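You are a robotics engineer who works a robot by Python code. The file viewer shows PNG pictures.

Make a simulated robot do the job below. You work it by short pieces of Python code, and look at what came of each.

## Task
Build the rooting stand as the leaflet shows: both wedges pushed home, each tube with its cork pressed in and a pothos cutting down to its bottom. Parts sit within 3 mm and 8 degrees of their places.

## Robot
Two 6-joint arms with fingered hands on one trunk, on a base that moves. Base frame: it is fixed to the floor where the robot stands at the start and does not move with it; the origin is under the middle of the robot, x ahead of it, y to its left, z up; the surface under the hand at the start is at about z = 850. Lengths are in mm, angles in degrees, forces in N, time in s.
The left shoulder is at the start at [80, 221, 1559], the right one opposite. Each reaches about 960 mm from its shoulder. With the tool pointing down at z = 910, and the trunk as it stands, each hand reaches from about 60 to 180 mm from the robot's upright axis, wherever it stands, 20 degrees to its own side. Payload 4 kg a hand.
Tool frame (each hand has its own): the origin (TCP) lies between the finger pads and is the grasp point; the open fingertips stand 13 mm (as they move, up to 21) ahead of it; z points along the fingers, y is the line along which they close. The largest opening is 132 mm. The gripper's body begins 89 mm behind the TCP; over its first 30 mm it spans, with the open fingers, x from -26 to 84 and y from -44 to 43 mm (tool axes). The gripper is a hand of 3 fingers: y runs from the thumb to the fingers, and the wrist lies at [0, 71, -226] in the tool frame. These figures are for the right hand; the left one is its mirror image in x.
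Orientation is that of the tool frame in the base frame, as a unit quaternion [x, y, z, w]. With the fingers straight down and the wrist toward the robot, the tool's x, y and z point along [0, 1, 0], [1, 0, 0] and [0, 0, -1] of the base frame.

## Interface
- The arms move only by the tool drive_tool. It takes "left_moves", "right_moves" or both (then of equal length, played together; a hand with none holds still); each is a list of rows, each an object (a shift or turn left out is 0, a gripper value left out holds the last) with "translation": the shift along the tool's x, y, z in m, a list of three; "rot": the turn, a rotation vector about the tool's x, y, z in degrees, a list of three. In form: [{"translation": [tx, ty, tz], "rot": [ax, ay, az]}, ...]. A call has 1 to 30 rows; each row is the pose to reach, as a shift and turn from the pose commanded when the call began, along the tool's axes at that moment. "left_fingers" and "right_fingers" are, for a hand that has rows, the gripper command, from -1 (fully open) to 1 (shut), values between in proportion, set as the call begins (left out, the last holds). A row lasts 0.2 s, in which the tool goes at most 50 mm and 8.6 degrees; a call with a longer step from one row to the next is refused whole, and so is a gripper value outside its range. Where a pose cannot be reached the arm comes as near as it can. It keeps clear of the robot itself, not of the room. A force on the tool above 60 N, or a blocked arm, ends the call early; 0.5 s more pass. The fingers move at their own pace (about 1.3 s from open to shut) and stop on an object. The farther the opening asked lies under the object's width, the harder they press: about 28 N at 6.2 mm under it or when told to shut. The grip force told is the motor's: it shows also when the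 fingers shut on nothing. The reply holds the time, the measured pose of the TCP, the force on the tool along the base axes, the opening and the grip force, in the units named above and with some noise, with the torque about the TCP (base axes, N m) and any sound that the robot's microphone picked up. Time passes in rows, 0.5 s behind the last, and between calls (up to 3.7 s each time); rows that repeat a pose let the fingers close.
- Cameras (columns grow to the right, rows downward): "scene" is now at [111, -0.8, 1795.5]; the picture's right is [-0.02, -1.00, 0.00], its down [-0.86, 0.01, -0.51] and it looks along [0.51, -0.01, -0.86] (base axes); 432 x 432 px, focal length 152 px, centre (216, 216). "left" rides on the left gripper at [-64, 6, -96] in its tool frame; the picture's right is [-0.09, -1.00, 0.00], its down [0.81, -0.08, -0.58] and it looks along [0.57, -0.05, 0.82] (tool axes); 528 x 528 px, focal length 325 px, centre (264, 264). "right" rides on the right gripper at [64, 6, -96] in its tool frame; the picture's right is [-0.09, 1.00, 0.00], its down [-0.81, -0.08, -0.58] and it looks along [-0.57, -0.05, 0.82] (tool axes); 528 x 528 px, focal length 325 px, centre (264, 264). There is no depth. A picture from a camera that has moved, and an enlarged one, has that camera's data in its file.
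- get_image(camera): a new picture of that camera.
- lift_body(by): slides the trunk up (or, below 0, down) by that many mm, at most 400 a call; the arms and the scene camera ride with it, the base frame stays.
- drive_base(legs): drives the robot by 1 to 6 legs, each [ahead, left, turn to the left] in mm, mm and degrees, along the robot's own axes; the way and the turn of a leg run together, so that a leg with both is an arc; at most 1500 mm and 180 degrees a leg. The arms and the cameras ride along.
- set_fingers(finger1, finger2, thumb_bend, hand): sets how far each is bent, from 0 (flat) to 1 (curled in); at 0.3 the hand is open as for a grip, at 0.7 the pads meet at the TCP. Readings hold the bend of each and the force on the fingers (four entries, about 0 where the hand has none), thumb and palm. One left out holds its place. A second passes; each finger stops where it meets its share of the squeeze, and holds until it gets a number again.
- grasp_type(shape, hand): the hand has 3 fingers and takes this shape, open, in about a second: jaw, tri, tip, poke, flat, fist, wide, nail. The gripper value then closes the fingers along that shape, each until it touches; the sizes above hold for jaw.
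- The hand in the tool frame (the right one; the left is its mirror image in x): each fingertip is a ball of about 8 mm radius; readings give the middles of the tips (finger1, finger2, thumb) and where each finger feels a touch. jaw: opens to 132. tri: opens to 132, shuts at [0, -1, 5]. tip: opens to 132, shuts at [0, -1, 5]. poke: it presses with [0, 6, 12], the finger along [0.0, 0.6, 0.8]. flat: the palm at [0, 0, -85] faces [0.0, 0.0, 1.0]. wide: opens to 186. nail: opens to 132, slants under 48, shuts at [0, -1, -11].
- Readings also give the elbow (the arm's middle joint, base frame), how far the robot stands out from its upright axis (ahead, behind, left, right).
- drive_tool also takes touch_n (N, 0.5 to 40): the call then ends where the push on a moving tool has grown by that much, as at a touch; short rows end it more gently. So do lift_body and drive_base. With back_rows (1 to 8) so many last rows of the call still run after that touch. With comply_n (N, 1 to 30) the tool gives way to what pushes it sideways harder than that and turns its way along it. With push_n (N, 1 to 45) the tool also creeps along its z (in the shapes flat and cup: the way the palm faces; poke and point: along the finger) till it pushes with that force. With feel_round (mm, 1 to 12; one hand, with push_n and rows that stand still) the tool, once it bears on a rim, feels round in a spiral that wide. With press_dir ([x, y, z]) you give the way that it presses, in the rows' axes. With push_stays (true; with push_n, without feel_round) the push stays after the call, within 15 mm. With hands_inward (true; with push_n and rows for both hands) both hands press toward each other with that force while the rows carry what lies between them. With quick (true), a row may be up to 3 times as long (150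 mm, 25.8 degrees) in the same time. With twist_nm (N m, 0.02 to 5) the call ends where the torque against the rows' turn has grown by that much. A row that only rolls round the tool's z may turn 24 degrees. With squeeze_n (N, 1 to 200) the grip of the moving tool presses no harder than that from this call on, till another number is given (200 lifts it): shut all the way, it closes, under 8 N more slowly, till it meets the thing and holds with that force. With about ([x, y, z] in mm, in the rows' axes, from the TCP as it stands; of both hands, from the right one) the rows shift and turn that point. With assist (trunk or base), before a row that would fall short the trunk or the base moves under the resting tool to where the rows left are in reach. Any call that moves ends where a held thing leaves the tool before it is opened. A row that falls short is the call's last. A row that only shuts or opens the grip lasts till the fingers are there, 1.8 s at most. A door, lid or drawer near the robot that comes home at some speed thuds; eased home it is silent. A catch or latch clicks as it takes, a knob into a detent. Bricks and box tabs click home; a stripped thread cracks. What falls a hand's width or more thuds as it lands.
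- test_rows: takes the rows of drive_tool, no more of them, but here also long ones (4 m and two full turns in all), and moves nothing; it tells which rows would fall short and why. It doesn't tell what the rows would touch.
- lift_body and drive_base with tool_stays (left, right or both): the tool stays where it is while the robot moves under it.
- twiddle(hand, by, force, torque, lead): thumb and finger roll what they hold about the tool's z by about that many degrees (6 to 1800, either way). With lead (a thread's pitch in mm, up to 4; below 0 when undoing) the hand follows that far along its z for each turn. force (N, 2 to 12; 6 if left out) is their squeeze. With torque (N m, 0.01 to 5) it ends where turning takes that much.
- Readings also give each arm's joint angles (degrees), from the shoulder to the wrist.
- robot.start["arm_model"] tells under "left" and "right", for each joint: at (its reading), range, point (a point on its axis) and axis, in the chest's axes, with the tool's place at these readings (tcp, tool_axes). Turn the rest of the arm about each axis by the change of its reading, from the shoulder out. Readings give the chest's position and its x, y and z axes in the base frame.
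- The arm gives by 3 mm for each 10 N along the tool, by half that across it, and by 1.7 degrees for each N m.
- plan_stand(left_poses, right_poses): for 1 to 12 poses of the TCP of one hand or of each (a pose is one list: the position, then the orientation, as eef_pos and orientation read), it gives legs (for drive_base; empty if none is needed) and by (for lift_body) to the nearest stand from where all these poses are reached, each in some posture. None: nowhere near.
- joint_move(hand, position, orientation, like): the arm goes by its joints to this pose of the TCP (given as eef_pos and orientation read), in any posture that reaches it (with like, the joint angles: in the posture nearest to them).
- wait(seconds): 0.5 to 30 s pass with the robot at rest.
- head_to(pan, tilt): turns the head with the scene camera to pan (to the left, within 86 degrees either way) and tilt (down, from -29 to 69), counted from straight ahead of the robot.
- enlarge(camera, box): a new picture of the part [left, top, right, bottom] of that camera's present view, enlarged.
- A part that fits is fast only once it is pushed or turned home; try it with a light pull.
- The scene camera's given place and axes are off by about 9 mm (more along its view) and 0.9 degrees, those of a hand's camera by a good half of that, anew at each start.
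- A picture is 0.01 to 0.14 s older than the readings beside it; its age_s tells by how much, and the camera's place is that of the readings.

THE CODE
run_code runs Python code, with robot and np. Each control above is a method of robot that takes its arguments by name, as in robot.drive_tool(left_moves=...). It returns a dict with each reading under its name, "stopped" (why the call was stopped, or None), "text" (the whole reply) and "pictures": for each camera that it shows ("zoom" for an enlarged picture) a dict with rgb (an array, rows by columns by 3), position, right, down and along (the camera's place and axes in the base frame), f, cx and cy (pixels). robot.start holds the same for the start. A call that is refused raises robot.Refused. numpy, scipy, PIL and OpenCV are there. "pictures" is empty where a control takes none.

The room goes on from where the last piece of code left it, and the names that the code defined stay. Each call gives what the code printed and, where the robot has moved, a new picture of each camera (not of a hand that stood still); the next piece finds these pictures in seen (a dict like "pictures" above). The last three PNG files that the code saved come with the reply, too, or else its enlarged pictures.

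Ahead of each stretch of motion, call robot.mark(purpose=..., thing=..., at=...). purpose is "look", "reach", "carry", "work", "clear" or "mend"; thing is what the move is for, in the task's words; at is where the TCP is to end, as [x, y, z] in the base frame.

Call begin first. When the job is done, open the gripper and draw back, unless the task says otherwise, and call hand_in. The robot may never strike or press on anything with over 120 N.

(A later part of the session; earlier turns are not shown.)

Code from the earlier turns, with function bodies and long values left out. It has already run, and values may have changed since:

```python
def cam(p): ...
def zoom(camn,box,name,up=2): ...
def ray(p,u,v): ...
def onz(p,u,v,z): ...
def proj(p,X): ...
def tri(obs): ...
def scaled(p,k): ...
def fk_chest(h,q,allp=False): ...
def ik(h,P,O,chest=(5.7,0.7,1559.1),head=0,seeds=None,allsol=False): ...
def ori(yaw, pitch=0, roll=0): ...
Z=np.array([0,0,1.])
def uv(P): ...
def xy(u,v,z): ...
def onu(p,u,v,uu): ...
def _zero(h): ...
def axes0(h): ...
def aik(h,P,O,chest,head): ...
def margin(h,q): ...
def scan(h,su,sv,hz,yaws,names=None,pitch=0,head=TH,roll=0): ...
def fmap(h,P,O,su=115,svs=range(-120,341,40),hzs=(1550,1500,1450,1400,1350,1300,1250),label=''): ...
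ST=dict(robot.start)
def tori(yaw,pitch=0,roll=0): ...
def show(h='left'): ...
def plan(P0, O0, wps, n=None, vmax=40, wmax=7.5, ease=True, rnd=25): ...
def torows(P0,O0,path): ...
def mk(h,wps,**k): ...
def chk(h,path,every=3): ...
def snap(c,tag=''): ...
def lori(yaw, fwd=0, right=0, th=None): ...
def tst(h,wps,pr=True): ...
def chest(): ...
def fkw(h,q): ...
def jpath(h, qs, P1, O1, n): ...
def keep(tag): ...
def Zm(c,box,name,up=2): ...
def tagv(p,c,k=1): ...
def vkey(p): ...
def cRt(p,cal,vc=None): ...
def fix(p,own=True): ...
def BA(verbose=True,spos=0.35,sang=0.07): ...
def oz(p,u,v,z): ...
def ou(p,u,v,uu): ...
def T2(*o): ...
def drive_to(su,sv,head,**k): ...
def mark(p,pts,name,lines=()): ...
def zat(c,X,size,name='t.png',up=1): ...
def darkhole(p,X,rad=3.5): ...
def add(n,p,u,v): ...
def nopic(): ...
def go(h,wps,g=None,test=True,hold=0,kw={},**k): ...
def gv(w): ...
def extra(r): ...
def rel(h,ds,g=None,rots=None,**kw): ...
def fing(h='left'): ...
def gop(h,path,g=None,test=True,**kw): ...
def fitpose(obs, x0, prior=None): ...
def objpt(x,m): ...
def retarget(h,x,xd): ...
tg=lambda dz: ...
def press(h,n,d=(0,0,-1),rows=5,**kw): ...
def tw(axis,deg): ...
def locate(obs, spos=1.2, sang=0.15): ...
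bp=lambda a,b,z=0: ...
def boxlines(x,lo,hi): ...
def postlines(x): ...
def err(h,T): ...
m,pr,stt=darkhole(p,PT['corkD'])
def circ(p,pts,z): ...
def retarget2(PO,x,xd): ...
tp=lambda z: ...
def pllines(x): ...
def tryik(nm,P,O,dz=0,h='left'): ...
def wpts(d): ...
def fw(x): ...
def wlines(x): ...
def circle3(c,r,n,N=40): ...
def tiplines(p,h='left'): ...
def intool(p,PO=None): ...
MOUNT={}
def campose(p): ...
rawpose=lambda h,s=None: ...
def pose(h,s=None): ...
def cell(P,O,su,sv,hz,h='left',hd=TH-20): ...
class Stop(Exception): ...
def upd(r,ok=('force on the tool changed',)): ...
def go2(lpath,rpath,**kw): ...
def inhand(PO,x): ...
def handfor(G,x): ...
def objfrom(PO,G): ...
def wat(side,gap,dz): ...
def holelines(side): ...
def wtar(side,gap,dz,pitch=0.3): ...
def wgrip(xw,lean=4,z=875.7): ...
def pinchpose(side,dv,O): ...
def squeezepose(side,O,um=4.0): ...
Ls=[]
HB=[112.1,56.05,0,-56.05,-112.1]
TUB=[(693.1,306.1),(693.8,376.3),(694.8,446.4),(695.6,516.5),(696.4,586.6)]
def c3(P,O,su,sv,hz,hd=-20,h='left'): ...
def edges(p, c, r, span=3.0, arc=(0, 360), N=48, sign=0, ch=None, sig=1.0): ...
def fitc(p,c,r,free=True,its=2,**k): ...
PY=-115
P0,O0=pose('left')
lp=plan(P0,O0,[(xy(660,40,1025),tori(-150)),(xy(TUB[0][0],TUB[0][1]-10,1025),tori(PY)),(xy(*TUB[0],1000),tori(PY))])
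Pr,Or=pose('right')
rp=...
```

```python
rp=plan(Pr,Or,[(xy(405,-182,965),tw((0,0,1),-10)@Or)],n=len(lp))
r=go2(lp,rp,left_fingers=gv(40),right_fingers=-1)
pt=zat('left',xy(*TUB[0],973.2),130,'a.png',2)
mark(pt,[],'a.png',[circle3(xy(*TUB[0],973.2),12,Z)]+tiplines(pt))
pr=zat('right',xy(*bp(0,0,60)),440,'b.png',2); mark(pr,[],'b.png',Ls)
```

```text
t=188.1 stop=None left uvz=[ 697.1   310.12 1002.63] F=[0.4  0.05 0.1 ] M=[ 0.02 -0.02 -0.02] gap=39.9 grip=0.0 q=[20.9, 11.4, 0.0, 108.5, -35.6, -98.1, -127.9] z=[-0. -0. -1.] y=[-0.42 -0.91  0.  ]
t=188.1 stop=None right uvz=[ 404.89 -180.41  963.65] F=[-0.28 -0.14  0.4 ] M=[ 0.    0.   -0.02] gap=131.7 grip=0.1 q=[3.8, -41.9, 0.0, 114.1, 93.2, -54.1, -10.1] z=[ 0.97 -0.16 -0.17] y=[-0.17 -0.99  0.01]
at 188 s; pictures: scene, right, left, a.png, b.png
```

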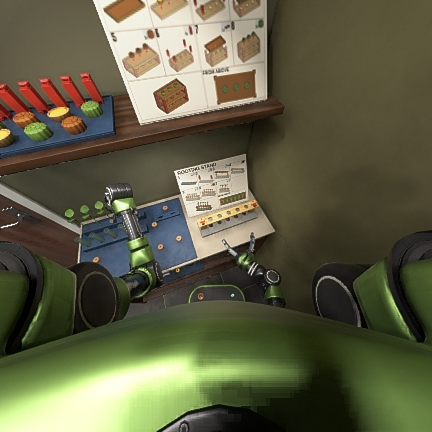

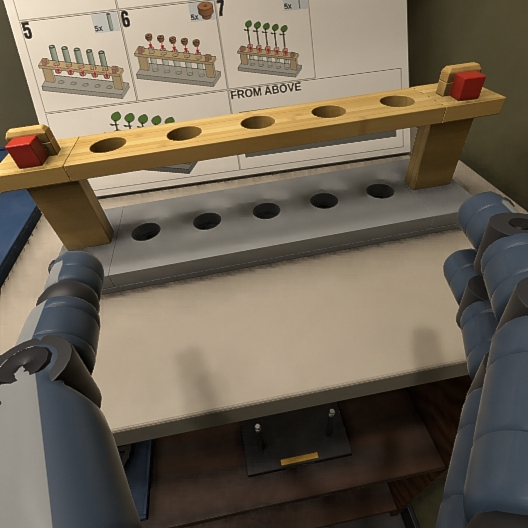

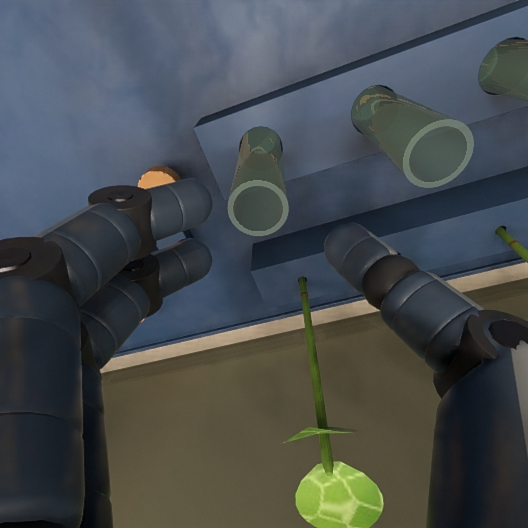

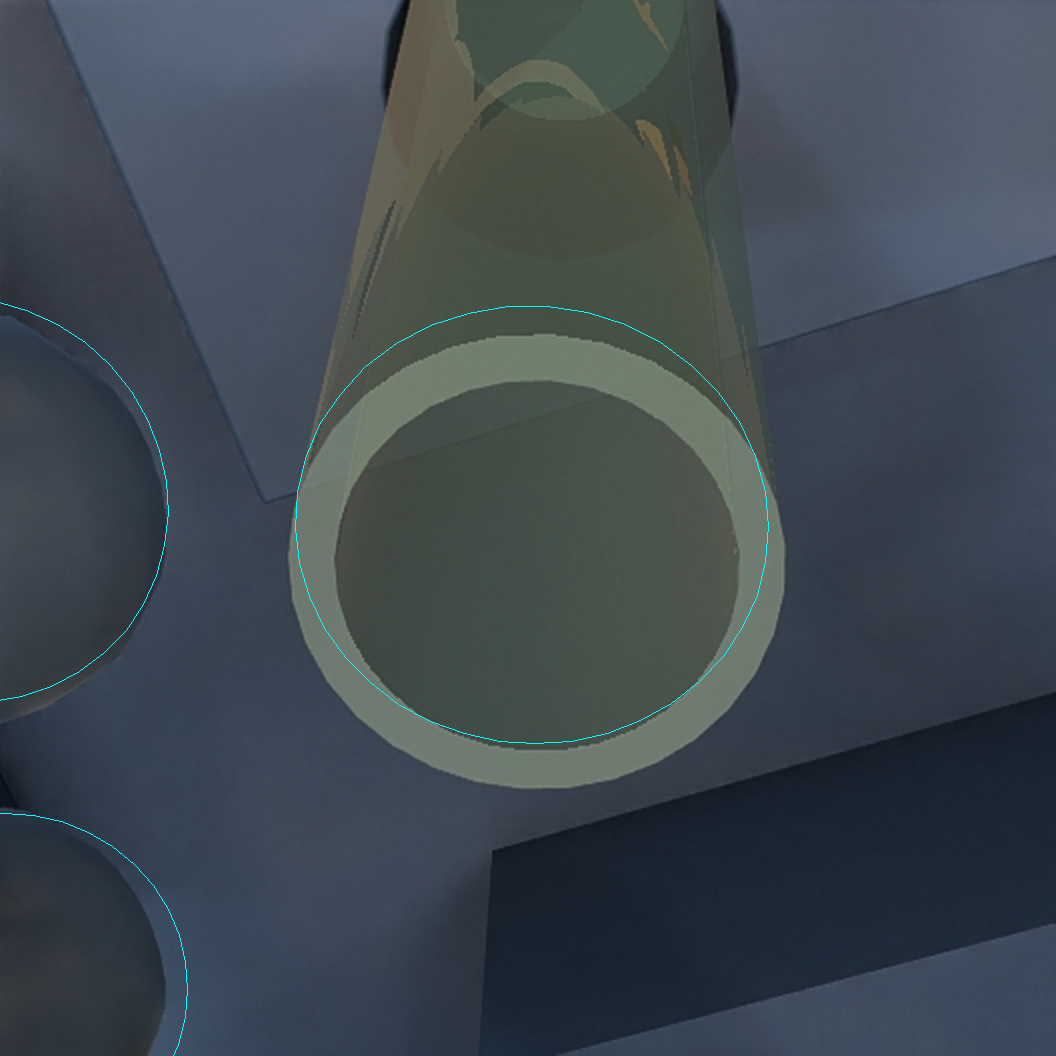

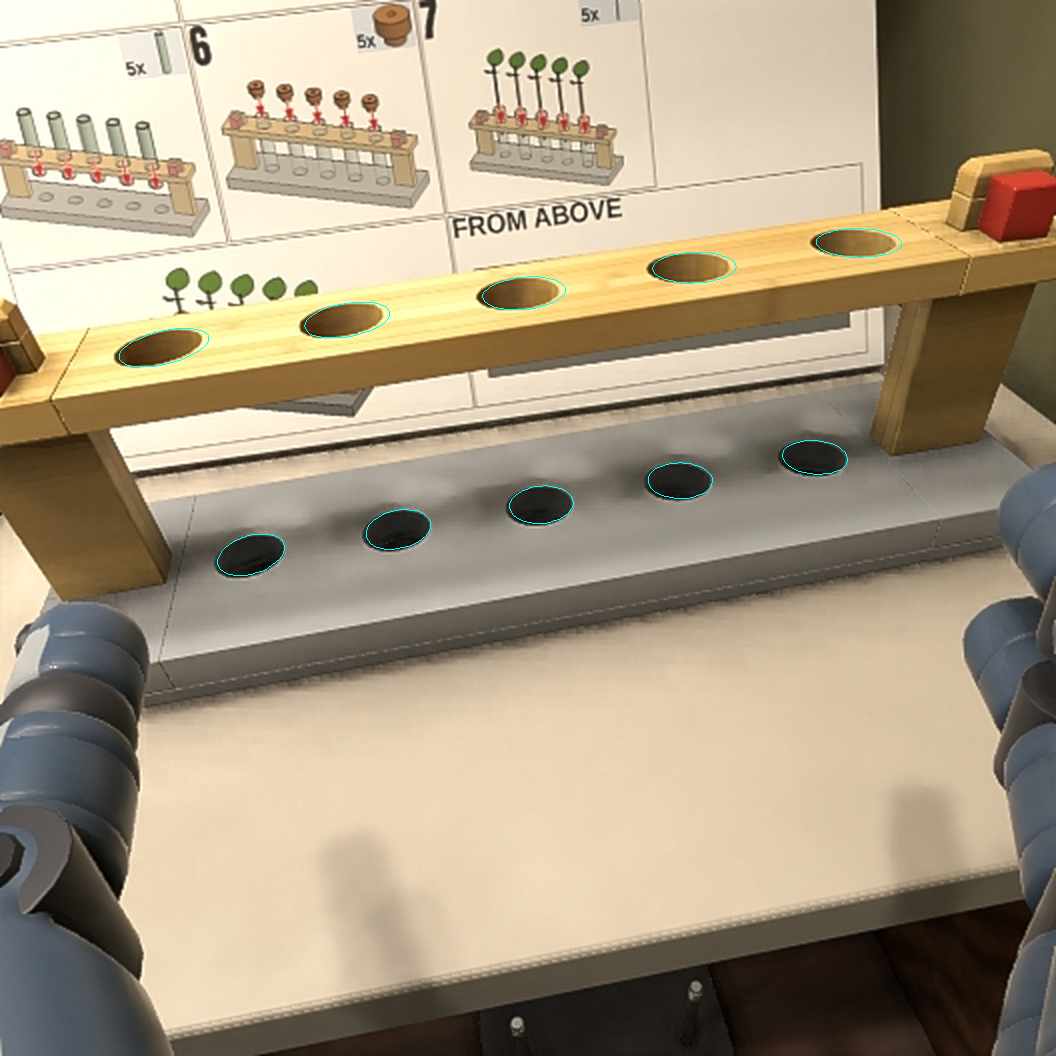

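```python
print(uv(ST['left_eef_pos']))
def rim(p,c,z,r=12.4):
    c,rr,e,E=fitc(p,(c[0],c[1],z),r,sign=-1,span=3.5,ch=(0.2,1,-0.6),its=3); return c,rr,e
pt=zat('left',xy(695,307,973.2),100,'t.png',1)
pt4=zat('left',xy(695,377,973.2),100,'t2.png',1)
for z in (970,973.2,976):
    print(z,rim(pt,(696,307.5),z),rim(pt4,(697,378),z))
    print('   inner',fitc(pt,(696,307.5,z),10.2,sign=1,span=1.8,ch=(0.2,1,-0.6))[:3])
ph=zat('left',xy(694,306,888),90,'a.png',2); ph4=zat('left',xy(694,376,888),90,'b.png',2)
pc=zat('left',xy(793,305,1020),180,'c.png',2)
OBS_c5=pc
```

```text
[ 695.16  309.38 1002.4 ]
970 (array([696.57, 305.06, 970.  ]), np.float64(13.015368894580359), np.float64(0.025348180972369683)) (array([697.72, 378.19, 970.  ]), np.float64(13.032043876498594), np.float64(0.022307837911379025))
   inner (array([696.57, 305.07, 970.  ]), np.float64(10.598528685886913), np.float64(0.014217371762964781))
973.2 (array([695.15, 305.64, 973.2 ]), np.float64(12.686770556076631), np.float64(0.025818769809048625)) (array([696.28, 376.92, 973.2 ]), np.float64(12.703511256303507), np.float64(0.021168062439489432))
   inner (array([695.15, 305.64, 973.2 ]), np.float64(10.32976184111575), np.float64(0.014260538371465792))
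976 (array([693.91, 306.14, 976.  ]), np.float64(12.39951380326929), np.float64(0.024305593627923727)) (array([695.01, 375.8 , 976.  ]), np.float64(12.415541499597119), np.float64(0.020426053605281602))
   inner (array([693.91, 306.14, 976.  ]), np.float64(10.095842491598843), np.float64(0.01091862508623187))
at 188 s; pictures: a.png, b.png, c.png
```

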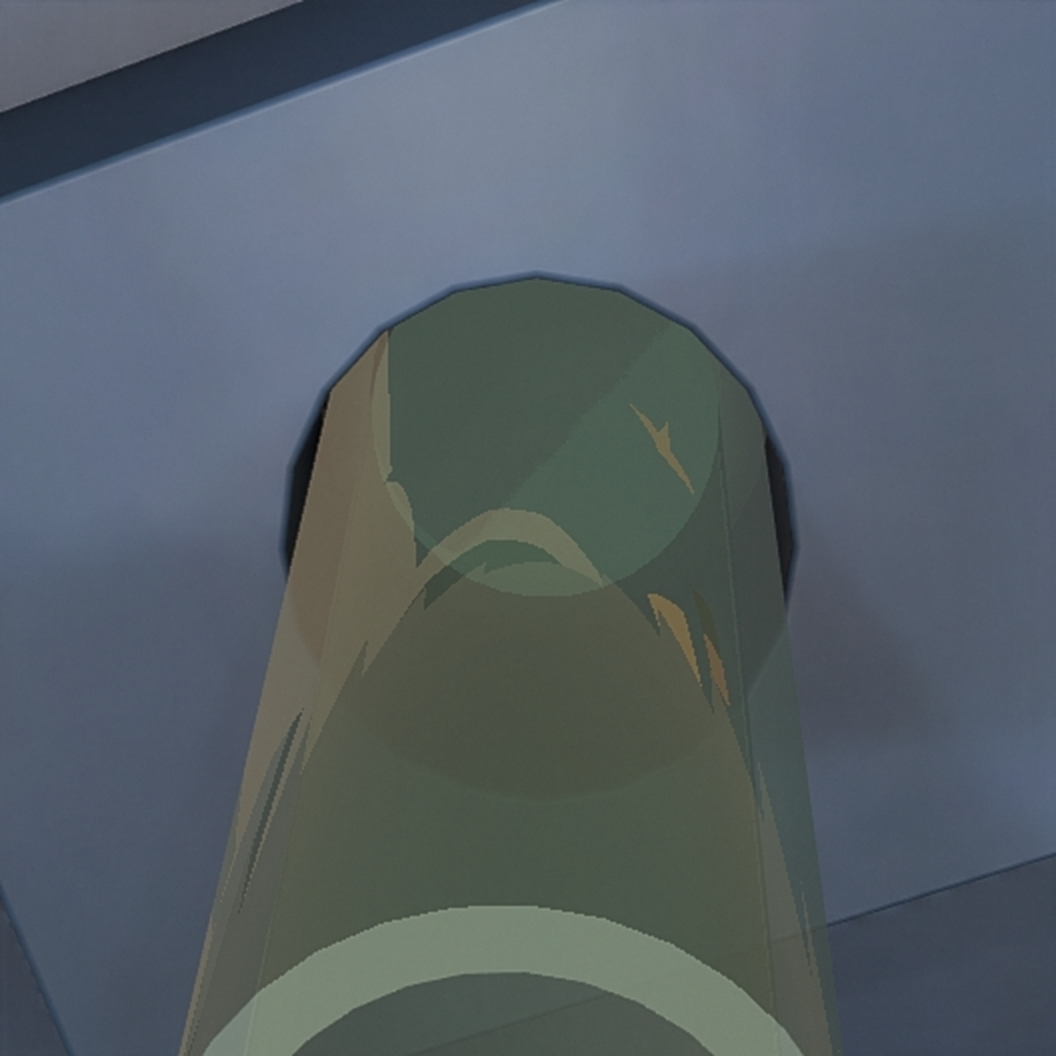

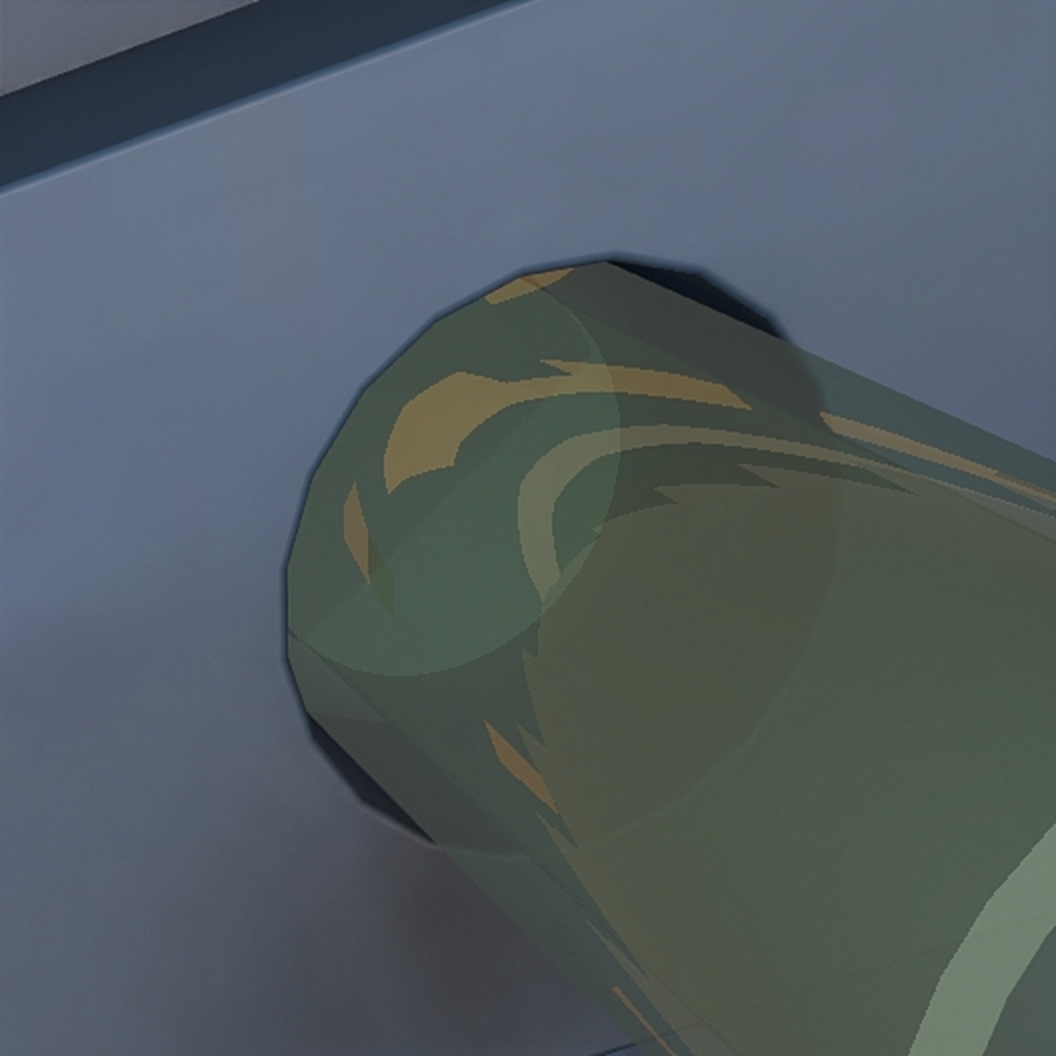

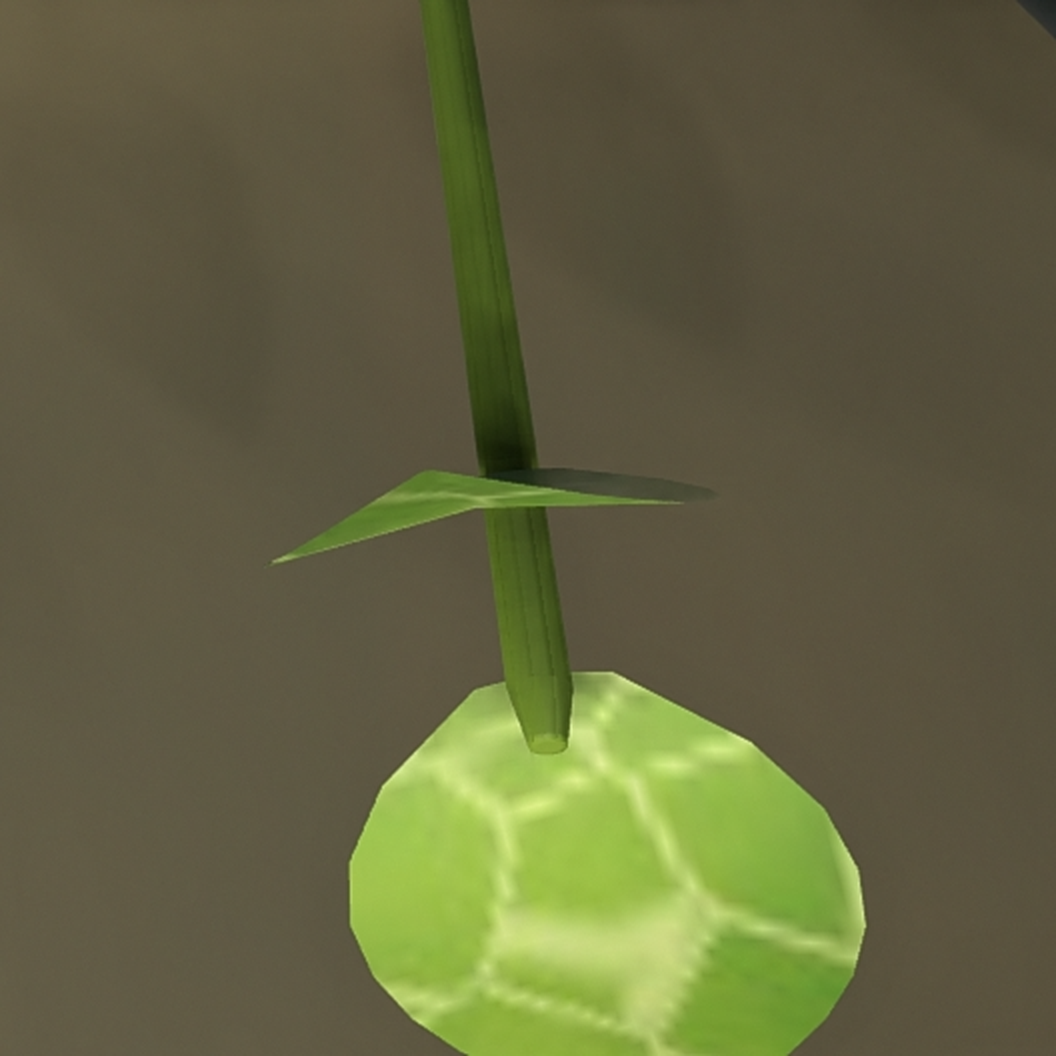

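```python
for z in (886,888,890):
    a=fitc(ph,(694,306,z),13.2,sign=1,span=2,arc=(80,260),ch=(0,0,1)); b=fitc(ph4,(695,376,z),13.2,sign=1,span=2,arc=(100,320),ch=(0,0,1))
    print(z,a[:3],b[:3])
P0,O0=pose('left')
for z in (973.2,975.2):
    c=rim(pt,(695,306),z)[0]; print(c,O0.T@(xy(*c)-P0))
```

```text
886 (array([691.69, 304.24, 886.  ]), np.float64(11.288913639088834), np.float64(0.6599584772898268)) (array([34148.69, 17559.42,   886.  ]), np.float64(37621.47803851478), np.float64(0.06619489648437593))
888 (array([686.19, 303.09, 888.  ]), np.float64(6.425646864822072), np.float64(0.8073012880869133)) (array([735.79, 381.6 , 888.  ]), np.float64(53.011405832171675), np.float64(0.2841802860711624))
890 (array([685.56, 304.6 , 890.  ]), np.float64(6.979808676997977), np.float64(0.617418635184654)) (array([691.96, 377.74, 890.  ]), np.float64(13.445715238215502), np.float64(0.1296934928198441))
[695.15 305.64 973.2 ] [ 0.2   4.84 29.44]
[694.26 305.99 975.2 ] [-0.76  4.89 27.44]
at 188 s; pictures: none, as the robot has not moved
```

```python
h5=[(286,555),(291,470),(329,394),(386,330),(456,291),(537,277),(619,291),(691,329),(749,393),(786,468),(795,548),(786,620)]
h4=[(780,332),(702,273),(609,260),(521,277),(437,321),(364,388),(312,476),(287,568),(287,654),(309,735),(361,802),(437,843),(520,855)]
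for z in (886,888,890): print(z,circ(ph,h5,z),circ(ph4,h4,z))
print(MOUNT['left'])
```

```text
886 (array([695.28, 305.8 ]), np.float64(13.860286887263229)) (array([696.35, 377.21]), np.float64(13.87017221102441))
888 (array([694.76, 306.01]), np.float64(13.728780186469772)) (array([695.82, 376.74]), np.float64(13.738571718071416))
890 (array([694.24, 306.22]), np.float64(13.597273485684232)) (array([695.29, 376.27]), np.float64(13.606971225069161))
(array([-64.,   6., -96.]), array([[-0.09,  0.81,  0.57],
       [-1.  , -0.08, -0.05],
       [ 0.  , -0.58,  0.82]]))
at 188 s; pictures: none, as the robot has not moved
```

```python
RT=12.48
def rimtool(guess,name='t.png',size=130,arc=(0,360),R=RT,inner=False):
    # centre of the tube's rim in the left tool frame, its depth from its known radius
    P0,O0=pose('left'); c=uv(P0+O0@np.array(guess,float)); p=zat('left',xy(*c),size,name,1); cam=uv(fix(p)['position'])
    for it in range(3):
        if inner: c2,rr,e,E=fitc(p,c,10.16,sign=1,span=2.0,ch=(0.2,1,-0.6),arc=arc); k=10.16/rr
        else: c2,rr,e,E=fitc(p,c,R,sign=-1,span=3.5 if it==0 else 1.5,ch=(0.2,1,-0.6),arc=arc); k=R/rr
        c=cam+(c2-cam)*k
    return O0.T@(xy(*c)-P0),c,round(e,2),p
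def tmove(h,ts,g=None,rots=None,**kw):
    rows=[{'translation':(np.array(t)/1000).tolist(),'rot':[0,0,0] if rots is None else list(map(float,rots[i]))} for i,t in enumerate(ts)]
    a={h+'_moves':rows}; a.update(kw)
    if g is not None: a[h+'_fingers']=g
    r=upd(robot.drive_tool(**a)); show(h); extra(r); return r
m,c,e,p=rimtool((-0.8,4.9,27.4)); print(m,c,e, rimtool(m,inner=True)[:3])
GT=np.array([0,1.5,-2.0])
d=m-GT
tmove('left',[d*[.6,.6,.2],d*[1,1,.55],d*[1,1,.88],d],g=gv(32))
m,c,e,p=rimtool(GT,'a.png',inner=True); print(m,c,e); fing()
p=zat('left',xy(*c),200,'a.png',2); mark(p,[],'a.png',[circle3(xy(*c),RT,Z)]+tiplines(p))
```

```text
[-0.79  4.9  27.38] [694.23 306.   975.26] 0.02 (array([-0.76,  4.89, 27.44]), array([694.26, 305.99, 975.2 ]), np.float64(0.01))
t=189.5 stop=None left uvz=[693.62 306.39 970.89] F=[-0.01  0.81  0.8 ] M=[0.06 0.03 0.02] gap=32.4 grip=0.1 q=[20.2, 9.3, 0.0, 105.9, -35.6, -94.7, -124.6] z=[-0. -0. -1.] y=[-0.42 -0.91  0.  ]
[ 0.37 -0.74 -3.15] [694.28 306.92 974.04] 0.01
[[-11.8, 23.3, 5.9], [11.9, 24.0, 5.3], [0.6, -25.9, 4.3]] [0.0, 0.0, 0.0, 0.0, 0.1, 0.0] {'left_touch': [[-7.8, 31.0, 12.5], [8.0, 20.1, 6.0], [0.1, -17.1, 3.2]]}
at 190 s; pictures: scene, left, t.png, a.png
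```

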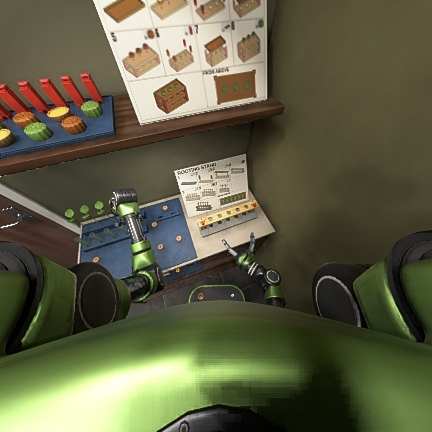

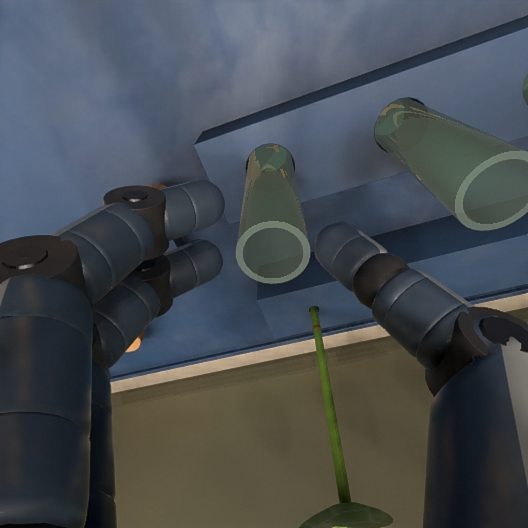

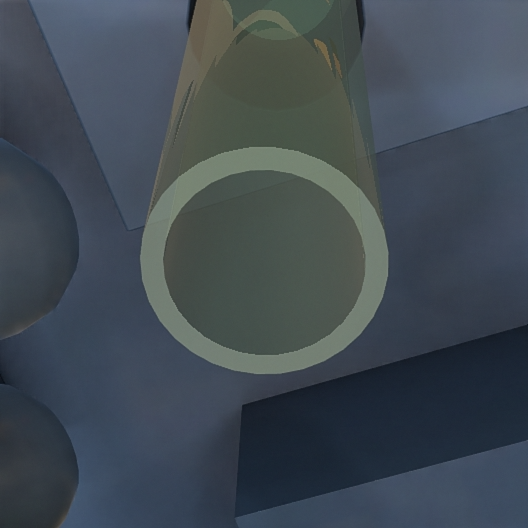

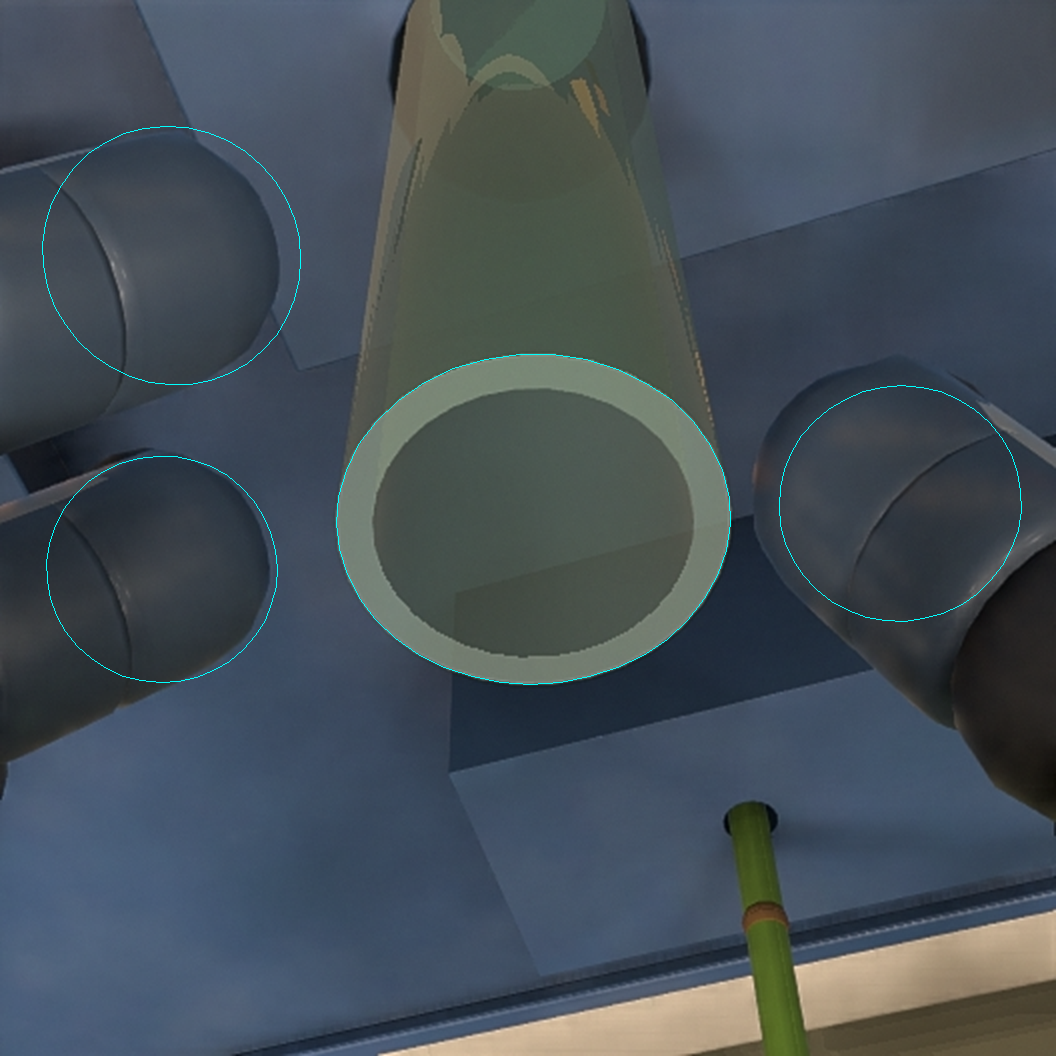

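```python
GT=np.array([0,2.2,-2.2])
d=m-GT
tmove('left',[d])
m,c,e,p=rimtool(GT,inner=True); print(m,c,e)
if np.hypot(*(m-GT)[:2])<1.2:
    tmove('left',[(0,0,0)],g=gv(17)); fing()
    m,c,e,p=rimtool(GT,inner=True); print(m,c,e)
p=zat('left',xy(*c),200,'a.png',2); mark(p,[],'a.png',[circle3(xy(*c),RT,Z)])
```

```text
t=190.2 stop=None left uvz=[693.31 307.81 973.87] F=[ 0.61 -0.83  0.7 ] M=[0.   0.   0.01] gap=32.4 grip=0.1 q=[20.6, 9.5, 0.0, 105.9, -35.5, -94.7, -125.0] z=[-0. -0. -1.] y=[-0.42 -0.91  0.  ]
[ 0.71  1.84 -1.82] [693.18 305.85 975.7 ] 0.01
t=191.4 stop=None left uvz=[693.35 307.92 973.64] F=[-0.19 -0.13 -0.1 ] M=[ 0.01  0.   -0.02] gap=20.3 grip=15.6 q=[20.6, 9.5, 0.0, 105.9, -35.5, -94.6, -125.0] z=[-0. -0. -1.] y=[-0.42 -0.91  0.  ]
[[-12.9, 15.1, 3.7], [11.9, 17.3, 4.1], [-0.2, -14.8, 3.4]] [6.4, 7.2, 0.0, 0.1, 12.5, 0.0] {'left_touch': [[-7.2, 11.9, 3.7], [7.6, 12.6, 4.4], [0.6, -8.7, 3.1]]}
[ 1.36  3.71 -2.82] [693.03 303.99 976.48] 0.06
at 191 s; pictures: scene, left, t.png, a.png
```

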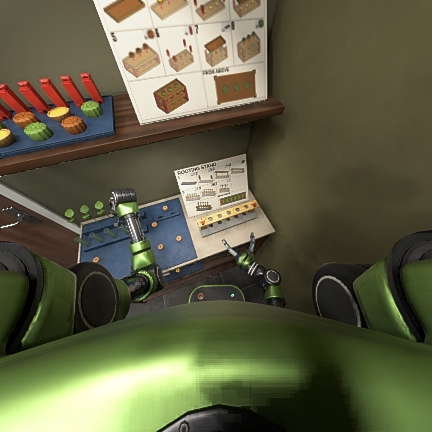

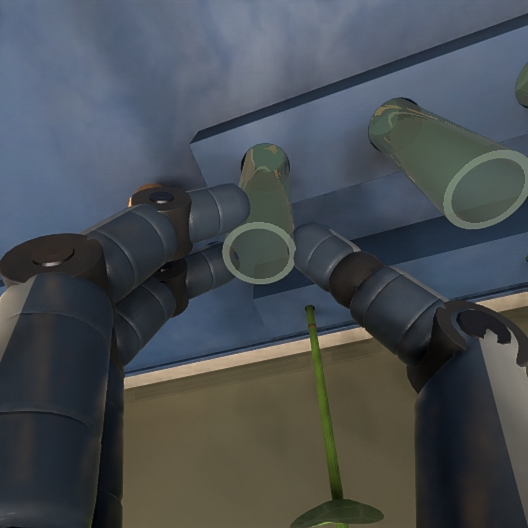

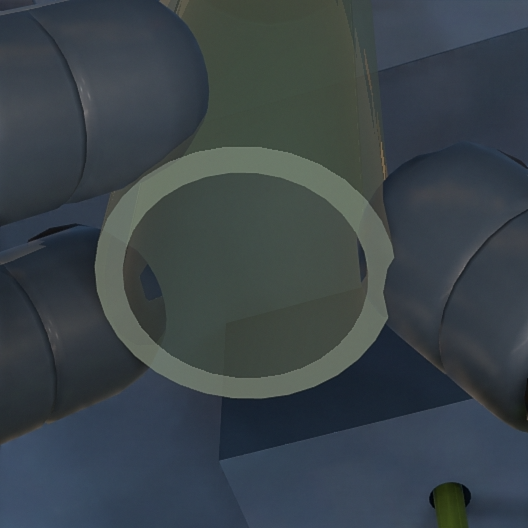

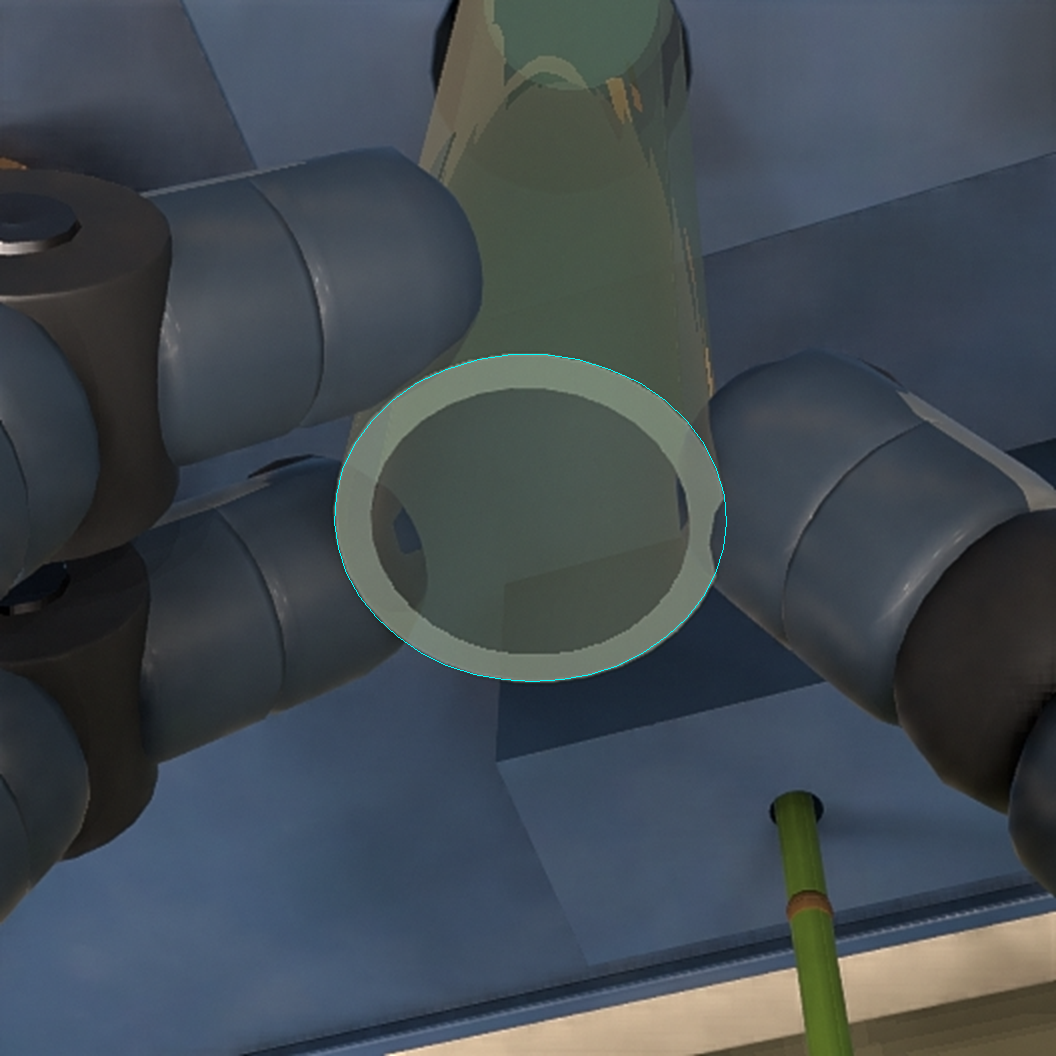

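```python
H=[bp(0,b,81) for b in HB[::-1]]   # plate holes, rightmost first
robot.mark(purpose='carry',thing='tube',at=xy(H[0][0],H[0][1],971).tolist())
rel('left',[(0,0,4),(0,0,12),(0,0,18)]); fing()
m,c,e,p=rimtool(m,inner=True); print(m,c,e)
p=zat('left',xy(*c)+[0,0,-40],200,'a.png',2); mark(p,[],'a.png',[circle3(xy(*c),RT,Z)])
```

```text
t=192.6 stop=None left uvz=[694.38 307.24 989.2 ] F=[-0.05 -0.41  0.  ] M=[ 0.02  0.02 -0.02] gap=20.1 grip=12.7 q=[20.5, 10.4, 0.0, 107.6, -35.7, -96.9, -126.5] z=[-0. -0. -1.] y=[-0.42 -0.91  0.  ]
[[-12.9, 15.1, 3.7], [11.9, 17.3, 4.1], [-0.5, -16.0, 2.3]] [5.4, 6.3, 0.1, 0.1, 10.7, 0.1] {'left_touch': [[-7.3, 11.4, 3.9], [8.0, 13.4, 3.9], [0.6, -10.1, 2.7]]}
[ 1.45  3.31 -2.57] [694.3  303.63 991.78] 0.06
at 193 s; pictures: scene, left, t.png, a.png
```

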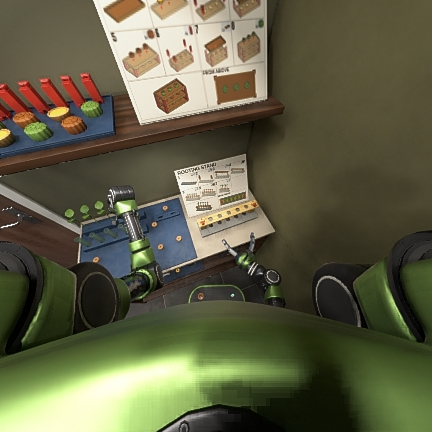

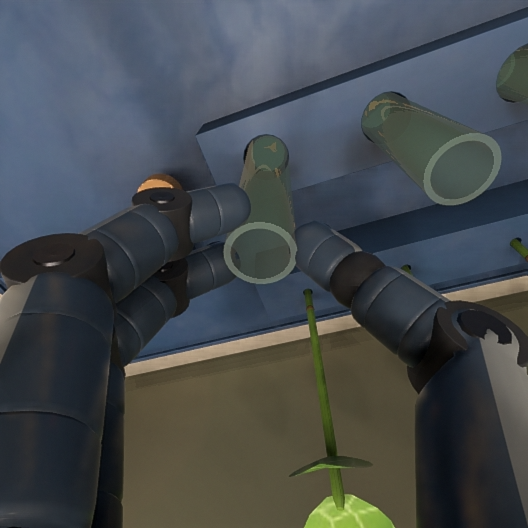

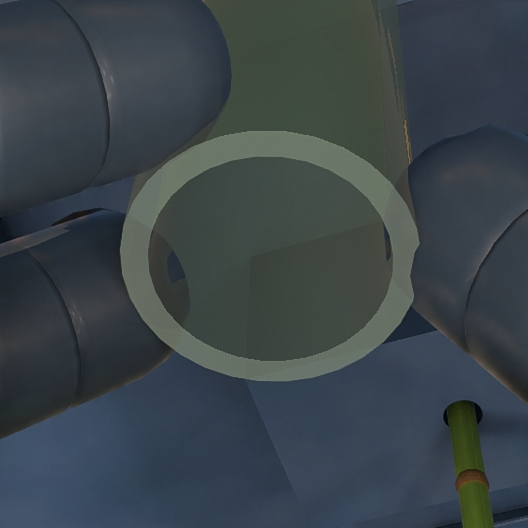

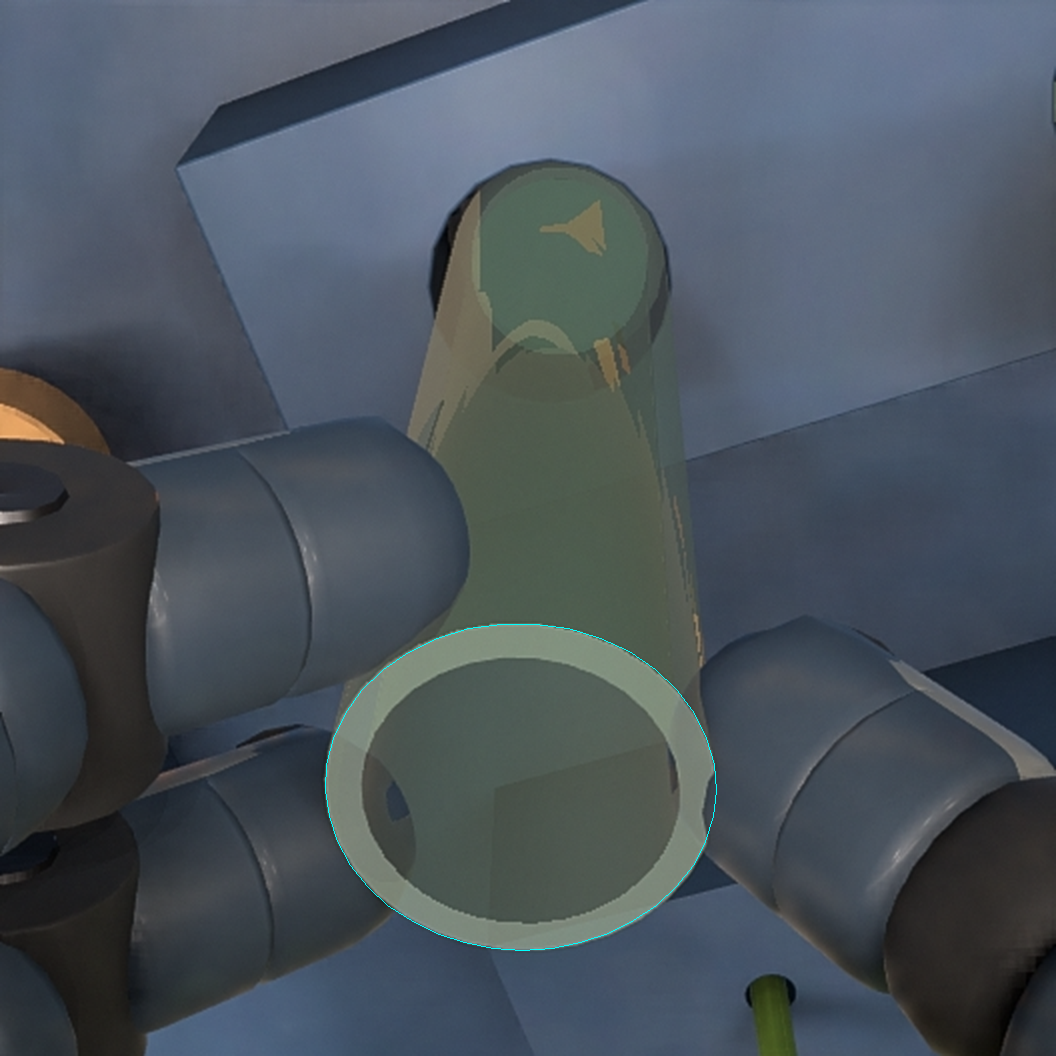

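```python
P0,O0=pose('left'); a=uv(P0)
def carrypath(a,Hh,zend):
    return [(xy(a[0],a[1],1020),tori(PY)),(xy(645,min(60,a[1]-150),1088),tori(-150)),(xy(Hh[0]+22,Hh[1]+50,1088),tori(-178)),(xy(Hh[0]+1,Hh[1]+1,1084),tori(180)),(xy(Hh[0]+1,Hh[1]+1,zend),tori(180))]
path=plan(P0,O0,carrypath(a,H[0],1073),rnd=12)
for P,O in path: print(uv(P).round(),end=' ')
print()
r=gop('left',path); fing()
m,c,e,p=rimtool(m,inner=True); print(m,c,e)
pl=zat('left',xy(H[0][0],H[0][1],960),100,'a.png',2)
pr=zat('right',xy(H[0][0],H[0][1],965),90,'b.png',2)
```

```text
[ 694.  307. 1003.] [ 691.  292. 1024.] [ 684.  254. 1035.] [ 676.  217. 1045.] [ 669.  180. 1055.] [ 661.  143. 1065.] [ 654.  105. 1076.] [ 647.   68. 1086.] [ 640.   29. 1088.] [ 634.  -10. 1088.] [ 628.  -48. 1088.] [ 622.  -87. 1088.] [ 615. -126. 1088.] [ 609. -165. 1088.] [ 603. -204. 1088.] [ 597. -243. 1088.] [ 587. -281. 1087.] [ 574. -309. 1082.] [ 572. -314. 1073.] 
t=196.9 stop=None left uvz=[ 569.08 -314.49 1072.18] F=[ 0.46 -0.44 -1.1 ] M=[-0.02  0.02  0.  ] gap=19.8 grip=13.4 q=[-44.8, 42.5, 0.0, 70.3, -35.5, -92.8, -123.6] z=[-0.    0.01 -1.  ] y=[-1.  0.  0.]
[[-12.9, 15.1, 3.7], [11.9, 17.3, 4.1], [-0.5, -16.0, 2.3]] [5.2, 6.6, 0.0, 0.1, 10.3, 0.0] {'left_touch': [[-7.5, 10.5, 3.3], [7.1, 12.9, 3.6], [0.5, -10.3, 3.0]]}
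[ 1.5   3.12 -2.73] [ 565.98 -315.99 1074.91] 0.06
at 197 s; pictures: scene, left, t.png, a.png, b.png
```

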